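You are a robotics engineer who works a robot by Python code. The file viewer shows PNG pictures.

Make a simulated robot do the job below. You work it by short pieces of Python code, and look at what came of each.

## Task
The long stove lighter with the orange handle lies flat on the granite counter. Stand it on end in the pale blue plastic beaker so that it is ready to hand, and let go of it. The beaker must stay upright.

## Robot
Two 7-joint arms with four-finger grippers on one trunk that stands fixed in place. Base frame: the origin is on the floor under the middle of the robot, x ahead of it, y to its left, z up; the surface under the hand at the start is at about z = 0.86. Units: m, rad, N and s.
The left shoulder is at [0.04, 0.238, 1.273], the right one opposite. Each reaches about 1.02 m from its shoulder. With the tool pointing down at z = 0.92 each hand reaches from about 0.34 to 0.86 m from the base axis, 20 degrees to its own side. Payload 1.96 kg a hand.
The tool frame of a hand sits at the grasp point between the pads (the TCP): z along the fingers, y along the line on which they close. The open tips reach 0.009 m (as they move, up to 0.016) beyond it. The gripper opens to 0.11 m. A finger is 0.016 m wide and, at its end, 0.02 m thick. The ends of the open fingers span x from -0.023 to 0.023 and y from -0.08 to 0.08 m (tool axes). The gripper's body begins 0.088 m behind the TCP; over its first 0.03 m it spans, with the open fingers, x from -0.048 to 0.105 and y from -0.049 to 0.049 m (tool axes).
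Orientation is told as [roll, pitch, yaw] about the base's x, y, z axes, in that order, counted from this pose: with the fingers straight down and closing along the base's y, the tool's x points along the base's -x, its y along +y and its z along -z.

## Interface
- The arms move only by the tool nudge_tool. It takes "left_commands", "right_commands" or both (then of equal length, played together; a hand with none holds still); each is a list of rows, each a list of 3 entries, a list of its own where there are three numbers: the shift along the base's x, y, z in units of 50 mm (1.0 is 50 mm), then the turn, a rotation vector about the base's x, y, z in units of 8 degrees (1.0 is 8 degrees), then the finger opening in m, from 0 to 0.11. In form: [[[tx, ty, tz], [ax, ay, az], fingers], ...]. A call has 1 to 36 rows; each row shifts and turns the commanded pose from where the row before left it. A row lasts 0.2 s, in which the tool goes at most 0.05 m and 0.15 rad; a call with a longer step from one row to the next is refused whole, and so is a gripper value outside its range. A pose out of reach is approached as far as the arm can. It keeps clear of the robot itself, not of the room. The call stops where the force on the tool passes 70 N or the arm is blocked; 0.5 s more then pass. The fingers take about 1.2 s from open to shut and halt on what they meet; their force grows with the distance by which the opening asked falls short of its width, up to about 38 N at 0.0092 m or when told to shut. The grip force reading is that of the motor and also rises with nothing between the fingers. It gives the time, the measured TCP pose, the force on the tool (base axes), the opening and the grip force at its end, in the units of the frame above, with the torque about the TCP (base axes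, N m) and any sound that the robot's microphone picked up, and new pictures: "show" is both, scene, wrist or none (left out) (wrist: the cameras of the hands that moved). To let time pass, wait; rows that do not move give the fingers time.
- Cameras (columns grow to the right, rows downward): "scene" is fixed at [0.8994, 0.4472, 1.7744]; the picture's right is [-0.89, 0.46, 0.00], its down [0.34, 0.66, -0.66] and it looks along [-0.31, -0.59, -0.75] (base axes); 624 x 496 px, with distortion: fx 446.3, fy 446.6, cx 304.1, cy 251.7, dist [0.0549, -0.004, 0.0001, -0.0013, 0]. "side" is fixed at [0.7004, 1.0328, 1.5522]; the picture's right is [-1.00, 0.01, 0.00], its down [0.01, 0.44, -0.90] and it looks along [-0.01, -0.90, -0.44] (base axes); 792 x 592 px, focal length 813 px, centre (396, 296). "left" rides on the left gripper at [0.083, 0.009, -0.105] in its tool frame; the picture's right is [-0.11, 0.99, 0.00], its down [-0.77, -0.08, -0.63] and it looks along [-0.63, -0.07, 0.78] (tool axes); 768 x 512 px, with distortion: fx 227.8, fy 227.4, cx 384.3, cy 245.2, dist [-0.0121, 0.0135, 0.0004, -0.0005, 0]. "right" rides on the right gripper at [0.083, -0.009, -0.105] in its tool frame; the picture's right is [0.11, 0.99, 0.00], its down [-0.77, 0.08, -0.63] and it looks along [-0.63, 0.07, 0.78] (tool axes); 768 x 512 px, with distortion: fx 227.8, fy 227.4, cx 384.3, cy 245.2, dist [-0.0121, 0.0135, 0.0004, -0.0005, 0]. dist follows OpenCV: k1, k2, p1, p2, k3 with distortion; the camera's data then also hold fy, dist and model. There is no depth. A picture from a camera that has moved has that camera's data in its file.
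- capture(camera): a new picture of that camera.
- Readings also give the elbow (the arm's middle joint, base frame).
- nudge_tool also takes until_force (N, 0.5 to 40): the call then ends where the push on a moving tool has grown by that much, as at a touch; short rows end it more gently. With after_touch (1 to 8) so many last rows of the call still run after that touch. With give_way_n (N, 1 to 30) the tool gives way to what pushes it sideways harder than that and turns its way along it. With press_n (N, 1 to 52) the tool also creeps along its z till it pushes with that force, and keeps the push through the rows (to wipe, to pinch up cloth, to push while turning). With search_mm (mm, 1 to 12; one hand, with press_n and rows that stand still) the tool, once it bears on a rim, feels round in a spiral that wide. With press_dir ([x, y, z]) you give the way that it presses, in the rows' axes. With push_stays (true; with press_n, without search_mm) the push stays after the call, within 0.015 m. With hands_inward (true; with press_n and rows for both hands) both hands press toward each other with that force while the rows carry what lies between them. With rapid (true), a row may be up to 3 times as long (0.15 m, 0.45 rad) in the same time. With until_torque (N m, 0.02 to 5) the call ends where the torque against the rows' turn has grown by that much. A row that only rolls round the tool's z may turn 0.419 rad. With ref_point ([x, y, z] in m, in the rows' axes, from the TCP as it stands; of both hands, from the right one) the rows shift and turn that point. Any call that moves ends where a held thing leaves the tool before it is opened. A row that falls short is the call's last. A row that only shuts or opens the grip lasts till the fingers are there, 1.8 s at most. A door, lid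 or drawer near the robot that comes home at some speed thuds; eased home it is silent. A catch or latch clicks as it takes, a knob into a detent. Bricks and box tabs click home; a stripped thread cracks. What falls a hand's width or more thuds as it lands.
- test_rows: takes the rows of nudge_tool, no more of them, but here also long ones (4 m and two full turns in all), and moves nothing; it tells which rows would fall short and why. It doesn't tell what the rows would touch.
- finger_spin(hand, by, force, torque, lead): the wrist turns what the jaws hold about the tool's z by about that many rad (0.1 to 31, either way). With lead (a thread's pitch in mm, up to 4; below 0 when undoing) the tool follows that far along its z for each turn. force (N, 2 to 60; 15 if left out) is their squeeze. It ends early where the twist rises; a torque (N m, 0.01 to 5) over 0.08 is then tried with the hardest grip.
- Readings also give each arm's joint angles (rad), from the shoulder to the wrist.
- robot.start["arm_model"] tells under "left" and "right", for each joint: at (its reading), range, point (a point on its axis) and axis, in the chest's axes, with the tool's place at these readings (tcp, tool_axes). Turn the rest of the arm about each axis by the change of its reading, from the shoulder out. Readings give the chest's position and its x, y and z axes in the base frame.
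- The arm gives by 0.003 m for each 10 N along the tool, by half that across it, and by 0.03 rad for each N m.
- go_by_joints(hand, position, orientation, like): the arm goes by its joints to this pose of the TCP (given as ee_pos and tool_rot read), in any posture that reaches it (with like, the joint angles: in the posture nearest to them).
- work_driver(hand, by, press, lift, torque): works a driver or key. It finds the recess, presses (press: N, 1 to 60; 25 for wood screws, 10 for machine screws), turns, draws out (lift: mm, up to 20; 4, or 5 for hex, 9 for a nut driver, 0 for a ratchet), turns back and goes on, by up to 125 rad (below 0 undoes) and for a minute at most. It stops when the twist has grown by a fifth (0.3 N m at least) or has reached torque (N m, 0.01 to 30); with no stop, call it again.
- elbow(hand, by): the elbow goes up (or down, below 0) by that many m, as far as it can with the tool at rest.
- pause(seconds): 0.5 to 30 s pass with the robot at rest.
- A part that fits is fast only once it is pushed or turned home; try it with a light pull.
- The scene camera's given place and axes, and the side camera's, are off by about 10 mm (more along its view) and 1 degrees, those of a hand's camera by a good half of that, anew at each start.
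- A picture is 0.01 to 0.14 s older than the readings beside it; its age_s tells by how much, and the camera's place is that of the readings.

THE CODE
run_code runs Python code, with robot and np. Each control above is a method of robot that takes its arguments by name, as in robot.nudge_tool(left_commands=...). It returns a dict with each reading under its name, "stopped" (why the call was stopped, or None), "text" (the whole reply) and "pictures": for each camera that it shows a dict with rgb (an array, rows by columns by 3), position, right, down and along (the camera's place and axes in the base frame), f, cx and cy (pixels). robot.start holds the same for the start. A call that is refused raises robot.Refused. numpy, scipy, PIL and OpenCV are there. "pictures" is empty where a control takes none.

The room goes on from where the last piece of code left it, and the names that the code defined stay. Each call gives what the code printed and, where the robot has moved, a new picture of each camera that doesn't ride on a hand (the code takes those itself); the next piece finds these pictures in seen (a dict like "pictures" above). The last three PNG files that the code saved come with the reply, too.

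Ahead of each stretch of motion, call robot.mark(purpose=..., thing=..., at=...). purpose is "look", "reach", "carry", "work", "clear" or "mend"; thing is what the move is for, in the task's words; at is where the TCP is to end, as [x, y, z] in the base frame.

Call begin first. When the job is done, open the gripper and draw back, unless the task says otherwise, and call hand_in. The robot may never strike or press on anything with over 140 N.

Request:
begin()

```text
The code runs in /workdir/runs/start0.
time: 0.0
left_ee_pos: [0.4056, 0.1846, 1.2025]
left_tool_rot: [0.0, -0.001, 0.001]
left_wrist_force: [0.1, 0.2, -0.3]
left_wrist_torque: [0.0, -0.03, -0.02]
left_gripper_width: 0.1099
left_finger_force: 0.2
left_joint angles: [1.74, 0.752, -1.271, 2.269, -2.018, 2.264, -2.379]
left_elbow: [0.3789, 0.5177, 1.3448]
right_ee_pos: [0.3747, -0.5496, 1.2571]
right_tool_rot: [-0.002, -0.001, 0.001]
right_wrist_force: [0.1, 0.2, -0.2]
right_wrist_torque: [-0.07, -0.02, 0.0]
right_gripper_width: 0.1097
right_finger_force: 0.0
right_joint angles: [1.943, -0.124, 1.361, 1.946, 0.449, 2.039, 0.576]
right_elbow: [0.4494, -0.2163, 1.4422]
chest position: [-0.0008, -0.0002, 1.2739]
chest axes: [[1.0, 0.0, 0.0], [0.0, 1.0, 0.0], [0.0, 0.0, 1.0]]
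at 0 s; pictures: scene, side
```

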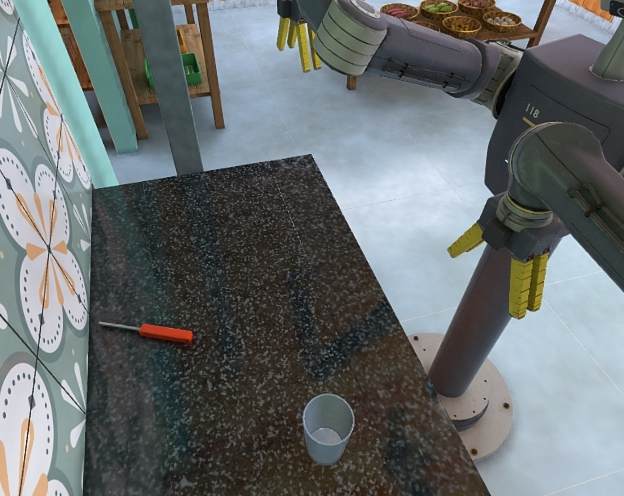

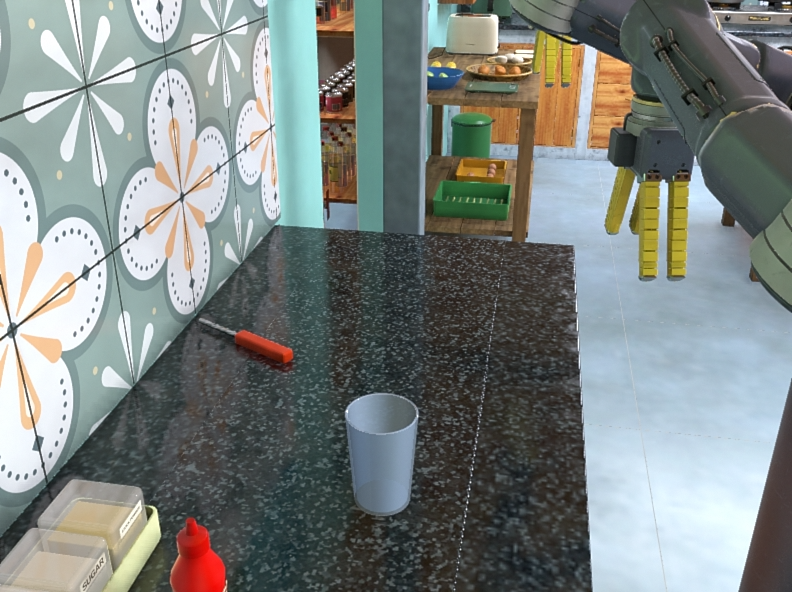

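```python
import cv2
from PIL import Image
print(robot.start.keys())
for k,v in robot.start['pictures'].items():
    print(k,{a:b for a,b in v.items() if a!='rgb'})
print(robot.start['arm_model'])
P={}
for c in ['scene','side','left','right']:
    r=robot.capture(camera=c)
    P[c]=r['pictures'][c]
    print(c,{a:b for a,b in P[c].items() if a!='rgb'})
def crop(p,box,s,name):
    im=Image.fromarray(np.asarray(p['rgb']).astype('uint8')).crop(box)
    im=im.resize((im.width*s,im.height*s),Image.BICUBIC); im.save(name); return im
a=crop(P['scene'],(85,300,215,365),8,'a.png')
b=crop(P['side'],(185,305,315,380),8,'b.png')
im=Image.new('RGB',(1040,1120));im.paste(a,(0,0));im.paste(b,(0,520));im.save('a.png')
Image.fromarray(P['left']['rgb']).save('l.png');Image.fromarray(P['right']['rgb']).save('r.png')
```

```text
dict_keys(['stopped', 'text', 'time', 'left_ee_pos', 'left_tool_rot', 'left_wrist_force', 'left_wrist_torque', 'left_gripper_width', 'left_finger_force', 'left_joint angles', 'left_elbow', 'right_ee_pos', 'right_tool_rot', 'right_wrist_force', 'right_wrist_torque', 'right_gripper_width', 'right_finger_force', 'right_joint angles', 'right_elbow', 'chest position', 'chest axes', 'pictures', 'arm_model'])
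scene {'position': array([0.8994, 0.4472, 1.7744]), 'right': array([-0.8878,  0.4603,  0.    ]), 'down': array([ 0.3439,  0.6633, -0.6647]), 'along': array([-0.306 , -0.5901, -0.7471]), 'f': 446.3, 'cx': 304.1, 'cy': 251.7, 'fy': 446.6, 'dist': array([ 0.0549, -0.004 ,  0.0001, -0.0013,  0.    ]), 'model': 'radial', 'age_s': 0.091}
right {'position': array([ 0.293 , -0.5574,  1.3614]), 'right': array([-0.1058,  0.9944, -0.0021]), 'down': array([0.7726, 0.0836, 0.6293]), 'along': array([ 0.626 ,  0.0649, -0.7772]), 'f': 227.8, 'cx': 384.3, 'cy': 245.2, 'fy': 227.4, 'dist': array([-0.0121,  0.0135,  0.0004, -0.0005,  0.    ]), 'model': 'radial', 'age_s': 0.068}
left {'position': array([0.3235, 0.1938, 1.3062]), 'right': array([1.076e-01, 9.942e-01, 3.000e-04]), 'down': array([ 0.7724, -0.0838,  0.6296]), 'along': array([ 0.6259, -0.0675, -0.7769]), 'f': 227.8, 'cx': 384.3, 'cy': 245.2, 'fy': 227.4, 'dist': array([-0.0121,  0.0135,  0.0004, -0.0005,  0.    ]), 'model': 'radial', 'age_s': 0.088}
side {'position': array([0.7004, 1.0328, 1.5522]), 'right': array([-0.9999,  0.0136,  0.    ]), 'down': array([ 0.006 ,  0.4406, -0.8977]), 'along': array([-0.0122, -0.8976, -0.4406]), 'f': 813.3, 'cx': 396.0, 'cy': 296.0, 'age_s': 0.091}
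{'left': {'at': [1.73974, 0.75276, -1.26973, 2.26945, -2.0169, 2.26352, -2.37906], 'range': [[-1.15192, 2.96706], [-0.40143, 2.56563], [-2.56563, 2.56563], [0.03491, 2.51327], [-2.86234, 2.86234], [-2.86234, 2.86234], [-3.00197, 3.00197]], 'point': [[0.04, 0.1611, 0.0], [0.04, 0.2383, 0.0], [0.1355, 0.3291, 0.0163], [0.378, 0.5178, 0.0676], [0.408, 0.4133, 0.1044], [0.4061, 0.1859, 0.1579], [0.4061, 0.1859, 0.1029]], 'axis': [[0.0, -1.0, 0.0], [-0.1681, 0.0, 0.9858], [-0.7194, -0.6837, -0.1227], [0.3604, -0.2164, -0.9074], [0.008, 0.9734, -0.2289], [0.598, 0.6265, 0.4999], [0.0002, 0.0003, 1.0]], 'slides': [False, False, False, False, False, False, False], 'tcp': [0.4061, 0.1859, -0.07], 'tool_axes': [[-1.0, -0.0004, 0.0002], [-0.0004, 1.0, -0.0003], [-0.0002, -0.0003, -1.0]]}, 'right': {'at': [1.94325, -0.12357, 1.36101, 1.94657, 0.44942, 2.03907, 0.57631], 'range': [[-1.15192, 2.96706], [-0.40143, 2.56563], [-2.56563, 2.56563], [0.03491, 2.51327], [-2.86234, 2.86234], [-2.86234, 2.86234], [-3.00197, 3.00197]], 'point': [[0.04, -0.1611, 0.0], [0.04, -0.2383, 0.0], [0.1627, -0.222, 0.0479], [0.4502, -0.2159, 0.1677], [0.4456, -0.3281, 0.1914], [0.3743, -0.5496, 0.2121], [0.3743, -0.5496, 0.1571]], 'axis': [[0.0, -1.0, 0.0], [0.3639, 0.0, -0.9314], [0.9243, 0.1232, 0.3611], [0.3798, -0.2066, -0.9017], [-0.3053, -0.9481, 0.0887], [0.472, -0.7263, -0.4997], [0.0002, -0.0005, -1.0]], 'slides': [False, False, False, False, False, False, False], 'tcp': [0.3743, -0.5497, -0.0157], 'tool_axes': [[-1.0, -0.0001, -0.0002], [-0.0001, 1.0, -0.0005], [0.0002, -0.0005, -1.0]]}}
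scene {'position': array([0.8994, 0.4472, 1.7744]), 'right': array([-0.8878,  0.4603,  0.    ]), 'down': array([ 0.3439,  0.6633, -0.6647]), 'along': array([-0.306 , -0.5901, -0.7471]), 'f': 446.3, 'cx': 304.1, 'cy': 251.7, 'fy': 446.6, 'dist': array([ 0.0549, -0.004 ,  0.0001, -0.0013,  0.    ]), 'model': 'radial', 'age_s': 0.091}
side {'position': array([0.7004, 1.0328, 1.5522]), 'right': array([-0.9999,  0.0136,  0.    ]), 'down': array([ 0.006 ,  0.4406, -0.8977]), 'along': array([-0.0122, -0.8976, -0.4406]), 'f': 813.3, 'cx': 396.0, 'cy': 296.0, 'age_s': 0.091}
left {'position': array([0.3235, 0.1938, 1.3062]), 'right': array([1.076e-01, 9.942e-01, 3.000e-04]), 'down': array([ 0.7724, -0.0838,  0.6296]), 'along': array([ 0.6259, -0.0675, -0.7769]), 'f': 227.8, 'cx': 384.3, 'cy': 245.2, 'fy': 227.4, 'dist': array([-0.0121,  0.0135,  0.0004, -0.0005,  0.    ]), 'model': 'radial', 'age_s': 0.088}
right {'position': array([ 0.293 , -0.5574,  1.3614]), 'right': array([-0.1058,  0.9944, -0.0021]), 'down': array([0.7726, 0.0836, 0.6293]), 'along': array([ 0.626 ,  0.0649, -0.7772]), 'f': 227.8, 'cx': 384.3, 'cy': 245.2, 'fy': 227.4, 'dist': array([-0.0121,  0.0135,  0.0004, -0.0005,  0.    ]), 'model': 'radial', 'age_s': 0.068}
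at 0 s; pictures: a.png, l.png, r.png
```

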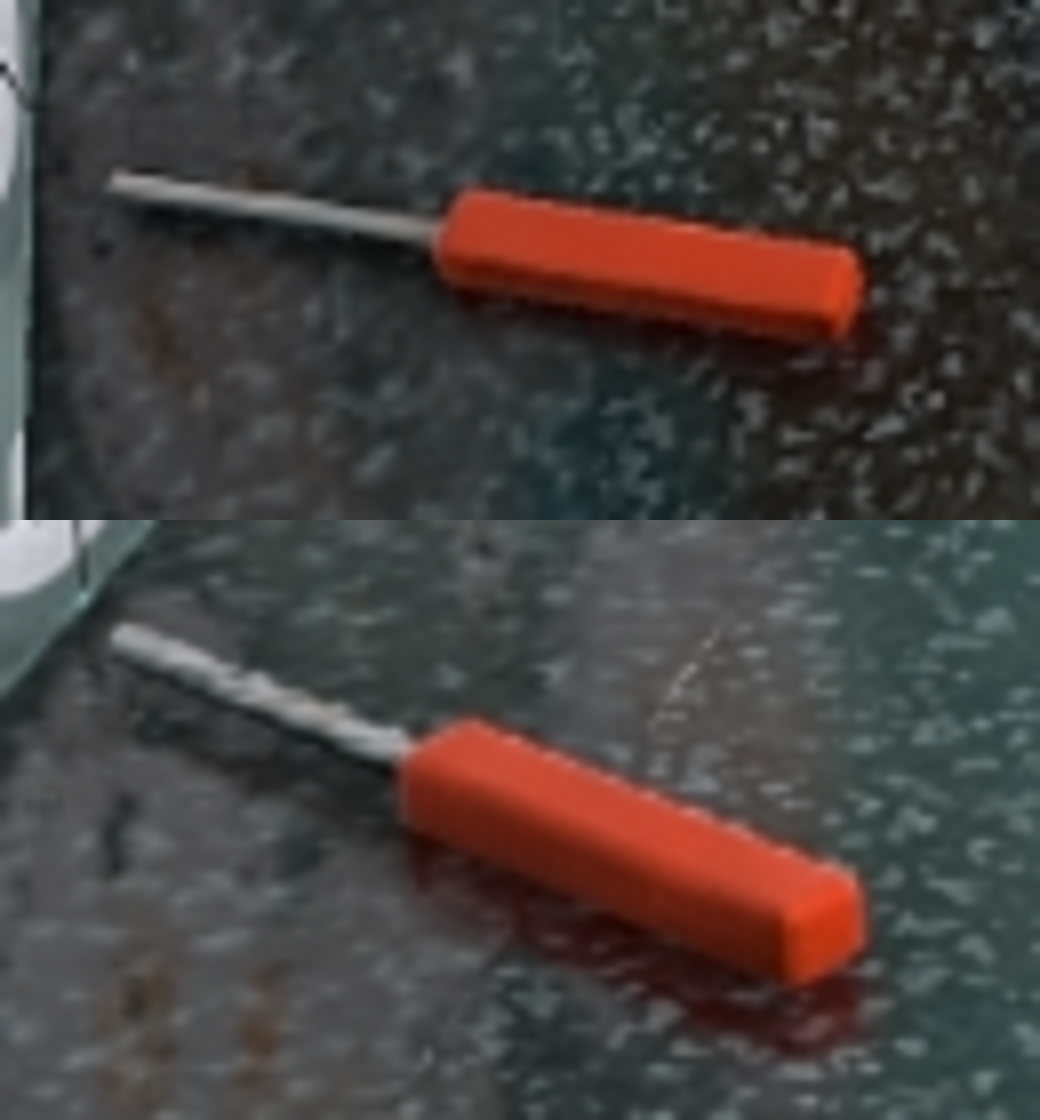

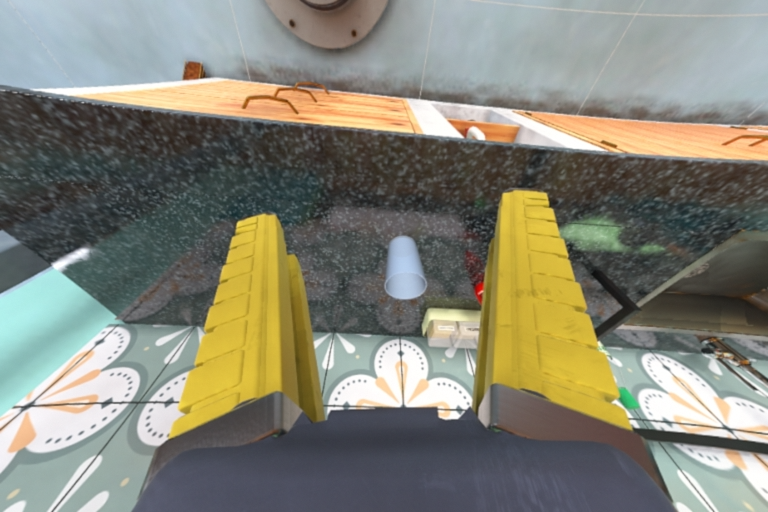

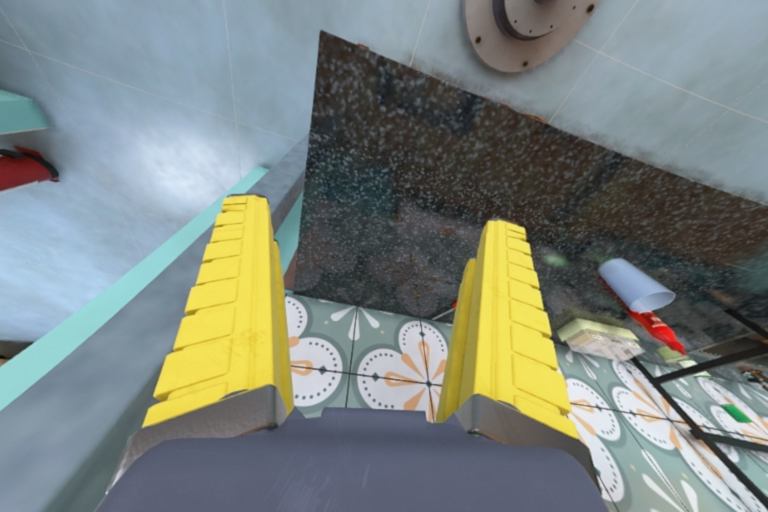

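```python
def ray(p,u,v):
    K=np.array([[p['f'],0,p['cx']],[0,p.get('fy',p['f']),p['cy']],[0,0,1.]])
    d=p.get('dist',None)
    x=cv2.undistortPoints(np.array([[[u,v]]],float),K,None if d is None else np.array(d,float))[0,0]
    r=x[0]*np.array(p['right'])+x[1]*np.array(p['down'])+np.array(p['along'])
    return np.array(p['position'],float),r/np.linalg.norm(r)
def proj(p,X):
    X=np.atleast_2d(X).astype(float)
    K=np.array([[p['f'],0,p['cx']],[0,p.get('fy',p['f']),p['cy']],[0,0,1.]])
    R=np.array([p['right'],p['down'],p['along']])
    Y=(X-p['position'])@R.T
    return cv2.projectPoints(Y,np.zeros(3),np.zeros(3),K,np.array(p.get('dist',np.zeros(5)),float))[0][:,0]
def tri(*rs):
    A=np.zeros((3,3));b=np.zeros(3)
    for o,d in rs:
        M=np.eye(3)-np.outer(d,d);A+=M;b+=M@o
    X=np.linalg.solve(A,b)
    return X,[round(float(np.linalg.norm(np.cross(X-o,d))),4) for o,d in rs]
def onz(r,z):
    o,d=r;return o+d*(z-o[2])/d[2]
np.set_printoptions(precision=4,suppress=True)
sc=lambda x,y:(85+x/8-.5,300+y/8-.5)
sd=lambda x,y:(185+x/8-.5,305+(y-520)/8-.5)
for n,a,b in [('tip',(110,181),(113,633)),('neck',(440,232),(412,752)),('buttTop',(838,285),(818,893)),('butt',(850,297),(826,930))]:
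    r1=ray(P['scene'],*sc(*a));r2=ray(P['side'],*sd(*b))
    print(n,tri(r1,r2),onz(r1,.87),onz(r2,.87))
a=crop(P['scene'],(285,380,375,480),7,'a.png')
b=crop(P['side'],(330,380,440,520),5,'b.png')
c=crop(P['left'],(370,225,440,310),8,'b.png')
d=crop(P['right'],(590,245,690,325),6,'b.png')
im=Image.new('RGB',(1200,1400));im.paste(a,(0,0));im.paste(b,(630,0));im.paste(c,(0,700));im.paste(d,(600,700));im.save('b.png')
```

```text
tip (array([ 1.0581, -0.3173,  0.8434]), [0.0071, 0.0071]) [ 1.0602 -0.2932  0.87  ] [ 1.0383 -0.2693  0.87  ]
neck (array([ 0.976 , -0.2495,  0.8482]), [0.0062, 0.0062]) [ 0.98   -0.2311  0.87  ] [ 0.9619 -0.2127  0.87  ]
buttTop (array([ 0.8769, -0.1727,  0.855 ]), [0.0067, 0.0067]) [ 0.8836 -0.1602  0.87  ] [ 0.8671 -0.1502  0.87  ]
butt (array([ 0.8753, -0.1731,  0.8457]), [0.0062, 0.0062]) [ 0.8818 -0.1548  0.87  ] [ 0.8638 -0.1349  0.87  ]
at 0 s; pictures: a.png, b.png
```

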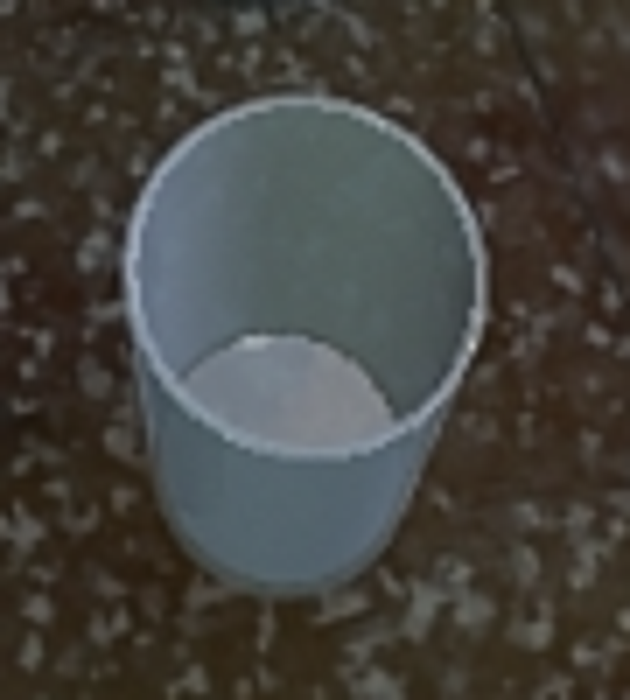

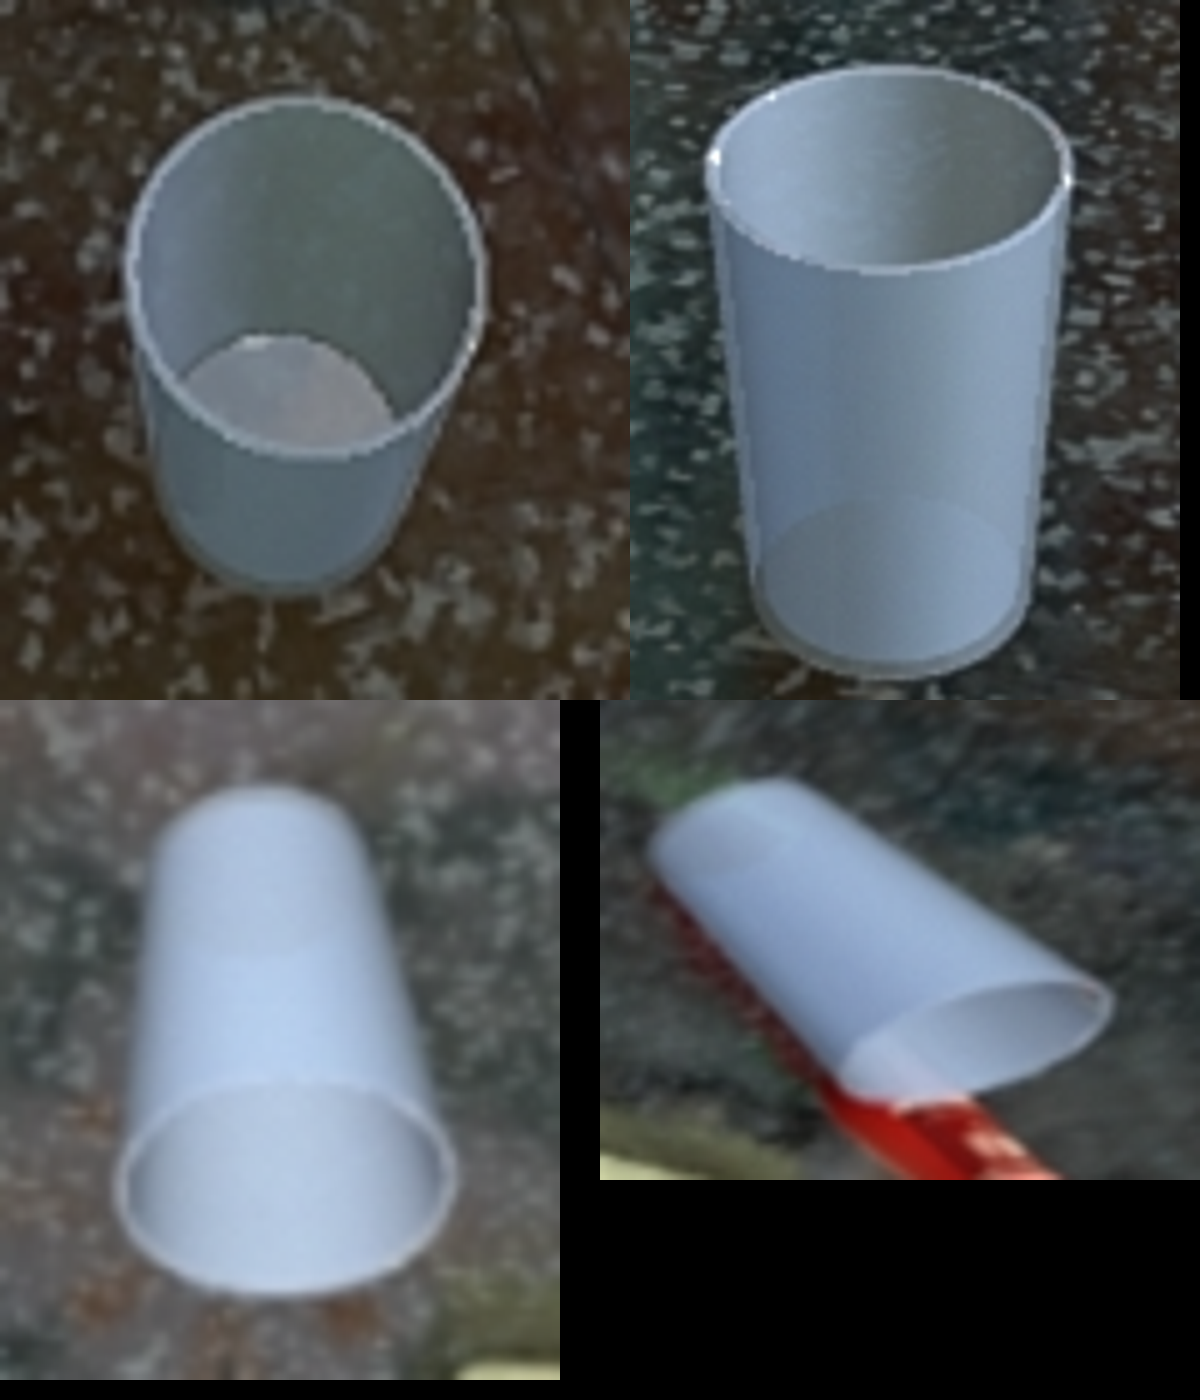

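```python
S=lambda x,y:(285+x/7-.5,380+y/7-.5)
D=lambda x,y:(330+(x-630)/5-.5,380+y/5-.5)
L=lambda x,y:(370+x/8-.5,225+(y-700)/8-.5)
Rr=lambda x,y:(590+(x-600)/6-.5,245+(y-700)/6-.5)
obs={'rim':{'scene':S(306,277),'side':D(890,170),'left':L(286,1188),'right':Rr(977,1041)},
'foot':{'scene':S(280,470),'side':D(890,590),'left':L(260,862),'right':Rr(738,828)}}
for n,o in obs.items():
    print(n,tri(*[ray(P[c],*uv) for c,uv in o.items()]))
    for cs in [('scene','side'),('left','right')]:
        print('  ',cs,tri(*[ray(P[c],*o[c]) for c in cs]))
crop(P['scene'],(0,0,624,496),2,'a.png');crop(P['side'],(0,0,792,592),2,'b.png');crop(P['right'],(250,0,768,420),3,'c.png')
```

```text
rim (array([0.7113, 0.1957, 0.9787]), [0.0081, 0.0045, 0.0056, 0.0037])
   ('scene', 'side') (array([0.712 , 0.1889, 0.9731]), [0.0053, 0.0053])
   ('left', 'right') (array([0.7099, 0.1984, 0.9785]), [0.0038, 0.0038])
foot (array([0.711 , 0.1968, 0.845 ]), [0.0112, 0.0045, 0.0101, 0.0054])
   ('scene', 'side') (array([0.7143, 0.1905, 0.8413]), [0.0067, 0.0067])
   ('left', 'right') (array([0.7061, 0.1997, 0.8455]), [0.0062, 0.0062])
at 0 s; pictures: a.png, b.png, c.png
```

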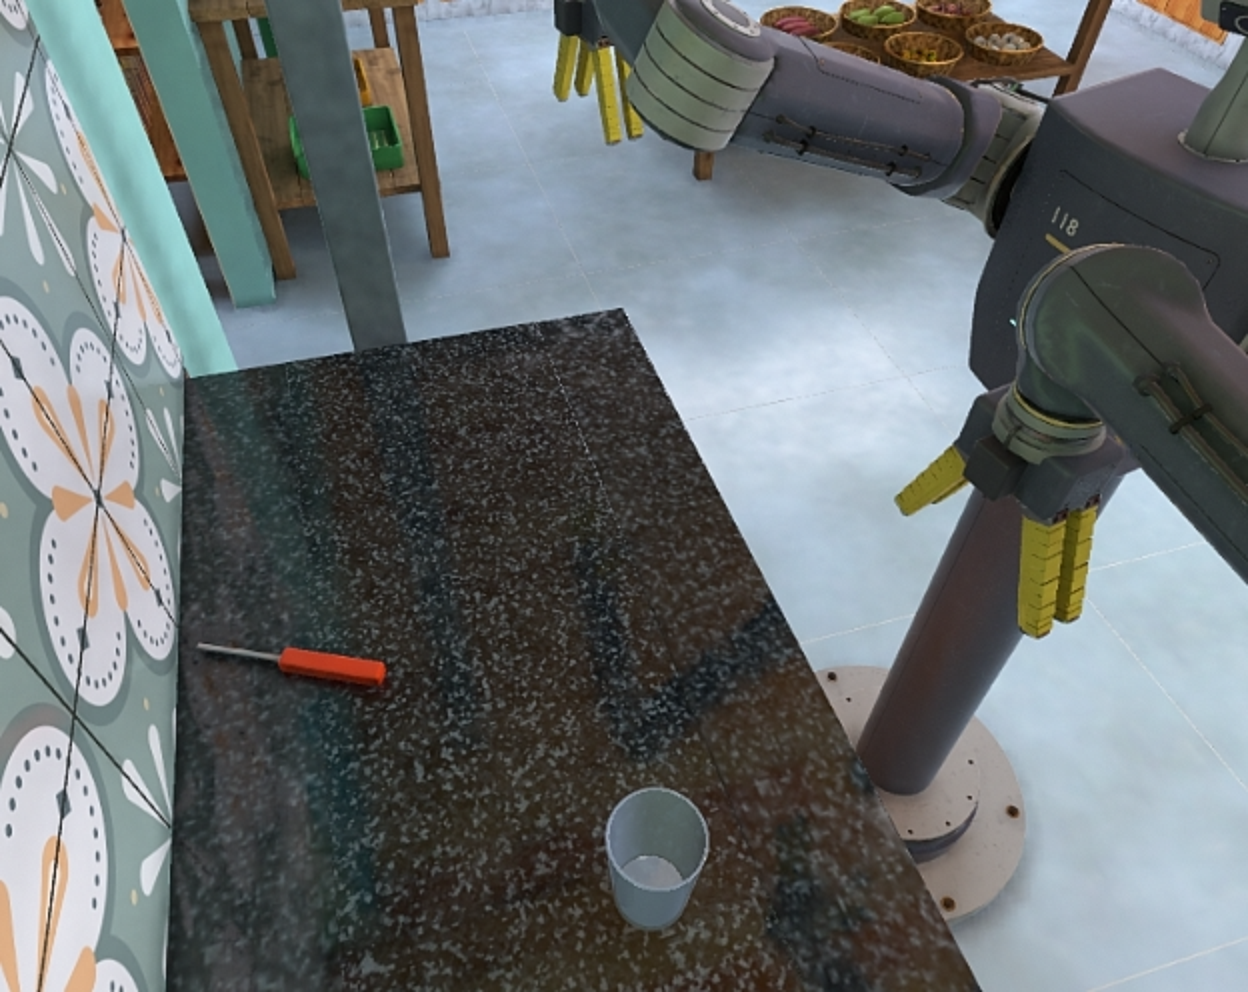

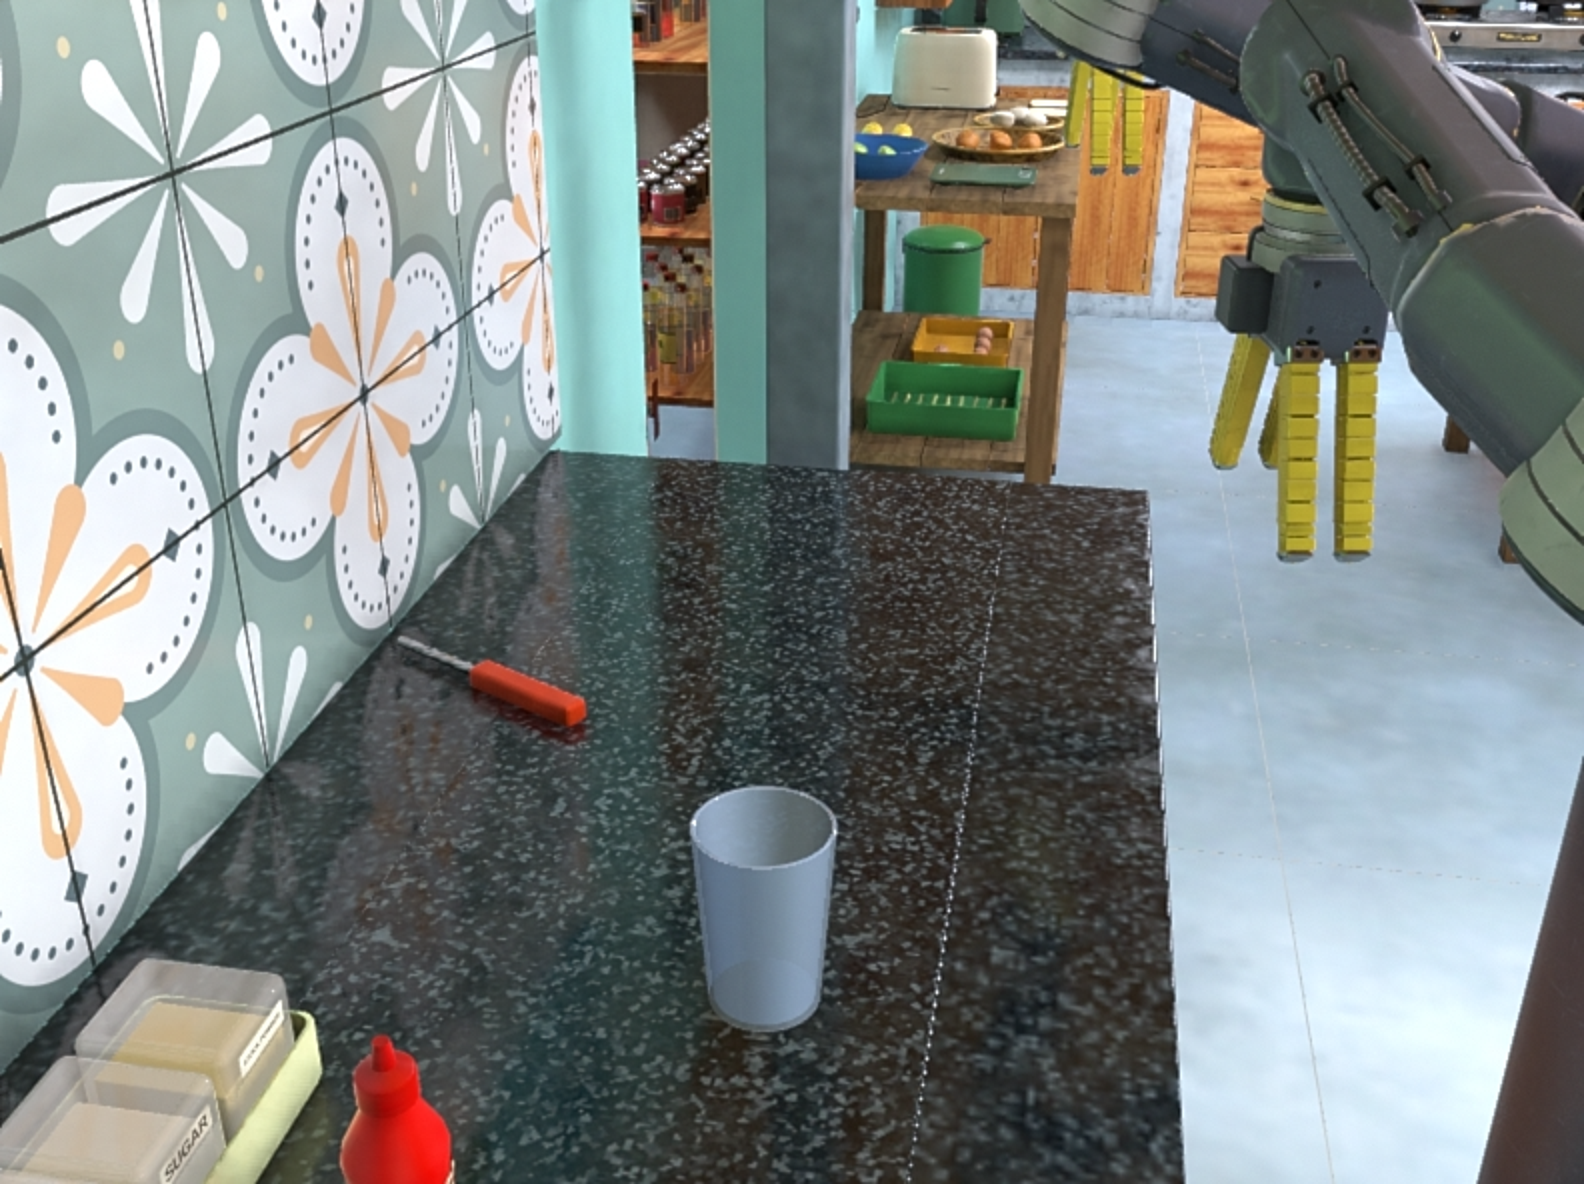

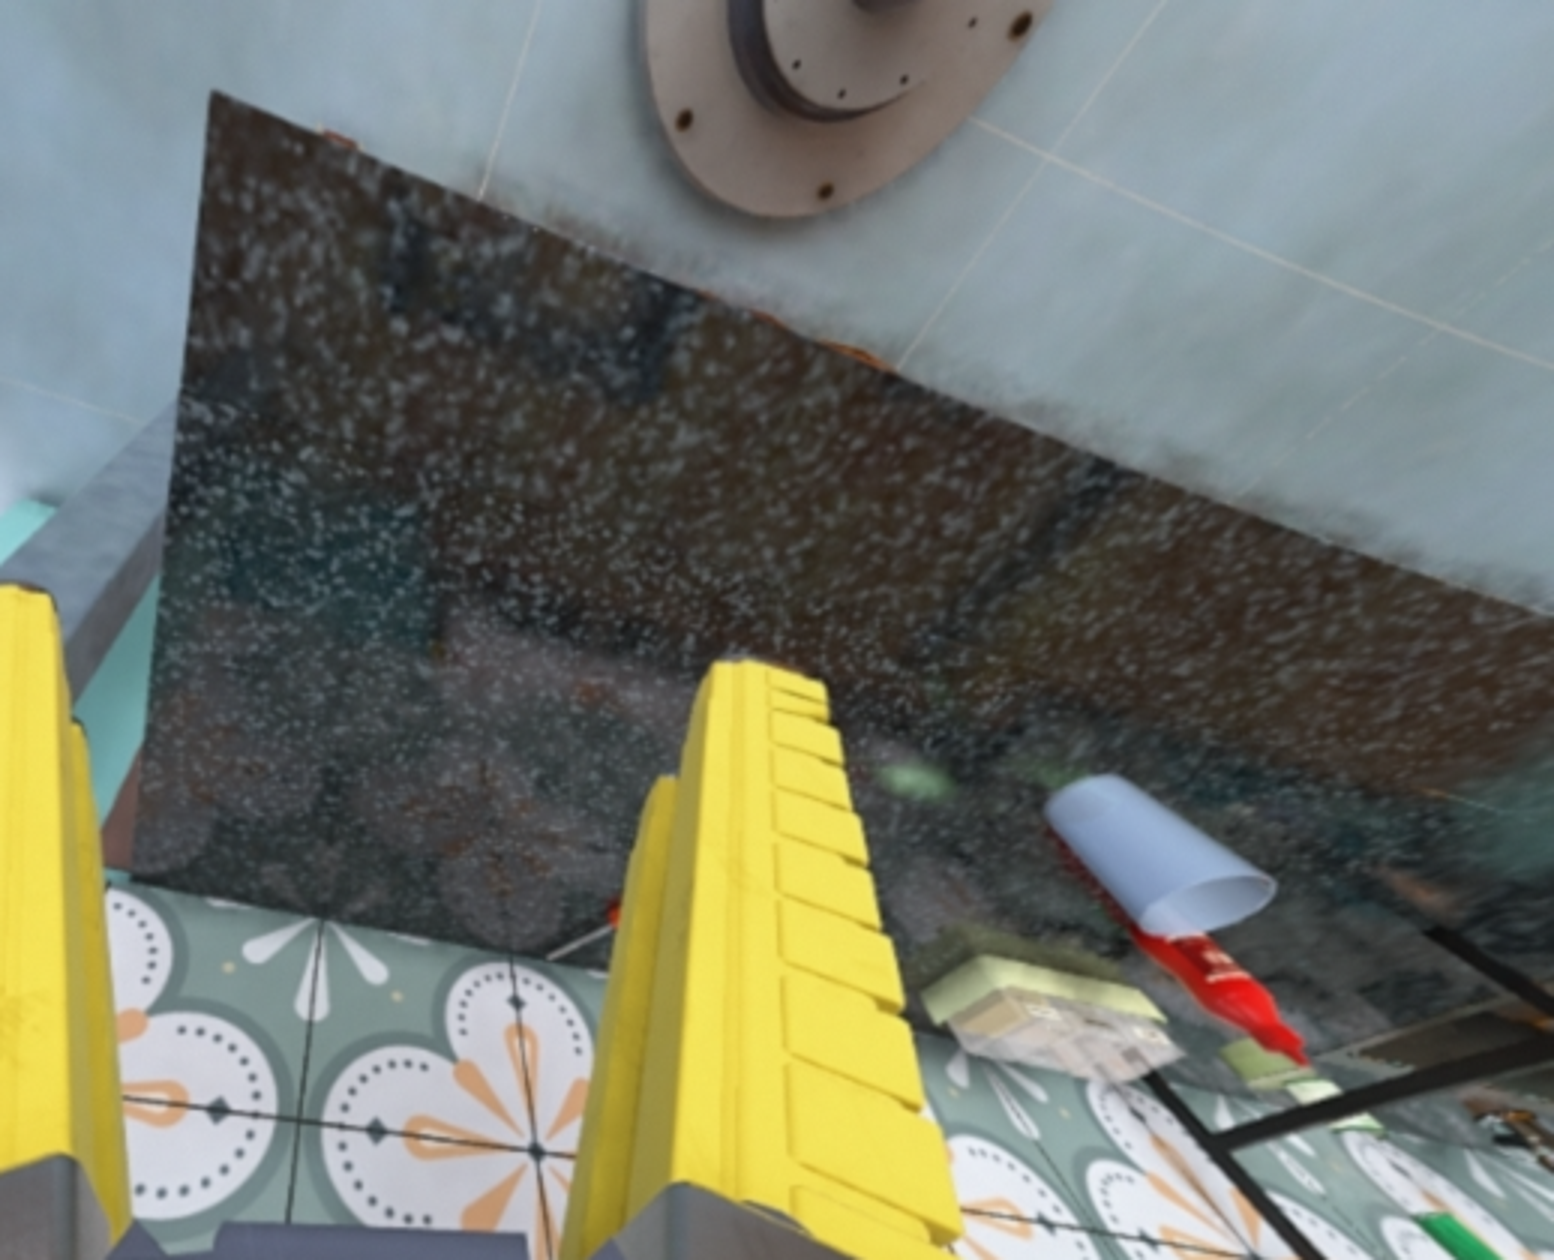

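```python
from PIL import ImageDraw
def sheet(items,name,half=16,s=8,cols=5):
    W=2*half*s
    rows=(len(items)+cols-1)//cols
    im=Image.new('RGB',(W*cols,W*rows))
    for i,(lab,p,(u,v)) in enumerate(items):
        M=np.array([[1/s,0,u-(W/2-.5)/s],[0,1/s,v-(W/2-.5)/s]])
        t=cv2.warpAffine(np.asarray(p['rgb']),M,(W,W),flags=cv2.INTER_CUBIC|cv2.WARP_INVERSE_MAP)
        t=Image.fromarray(t);d=ImageDraw.Draw(t)
        c=W/2
        for a,b in [((c-14,c),(c-4,c)),((c+4,c),(c+14,c)),((c,c-14),(c,c-4)),((c,c+4),(c,c+14))]: d.line([a,b],fill=(255,0,255))
        d.text((3,3),lab,fill=(255,0,255))
        im.paste(t,((i%cols)*W,(i//cols)*W))
    im.save(name)
h=lambda x,y:(x/2-.5,y/2-.5)
t3=lambda x,y:(250+x/3-.5,y/3-.5)
obs.update({'c1':{'scene':h(623,308),'side':h(1148,491),'right':t3(212,89)},
'c2':{'scene':h(186,378),'side':h(553,450),'right':t3(131,878)},
'flA':{'scene':h(99,499),'side':h(363,393),'right':t3(537,1150)},
'tlA':{'scene':h(177,626),'side':h(391,628),'right':t3(512,953)},
'tip':{'scene':sc(110,181),'side':sd(113,633),'right':t3(548,958)},
'tlM':{'scene':h(171,828),'side':h(268,769)},
'tlB':{'side':h(93,967),'left':(400.5,336.5)},
'diaA':{'side':h(384,567),'right':t3(517,1001),'scene':h(157,592)},
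'b1':{'scene':h(832,677),'right':t3(684,120)},
})
sheet([(n+' '+c,P[c],uv) for n,o in obs.items() if n not in('rim','foot') for c,uv in o.items()],'a.png',cols=6)
a=crop(P['scene'],(435,210,565,330),6,'c.png')
b=crop(P['side'],(595,170,705,290),6,'c.png')
c=crop(P['scene'],(265,5,335,80),8,'c.png')
d=crop(P['side'],(520,20,590,95),8,'c.png')
im=Image.new('RGB',(1440,1320));im.paste(a,(0,0));im.paste(b,(780,0));im.paste(c,(0,720));im.paste(d,(780,720));im.save('b.png')
crop(P['left'],(0,0,768,512),2,'c.png')
```

```text
at 0 s; pictures: a.png, b.png, c.png
```

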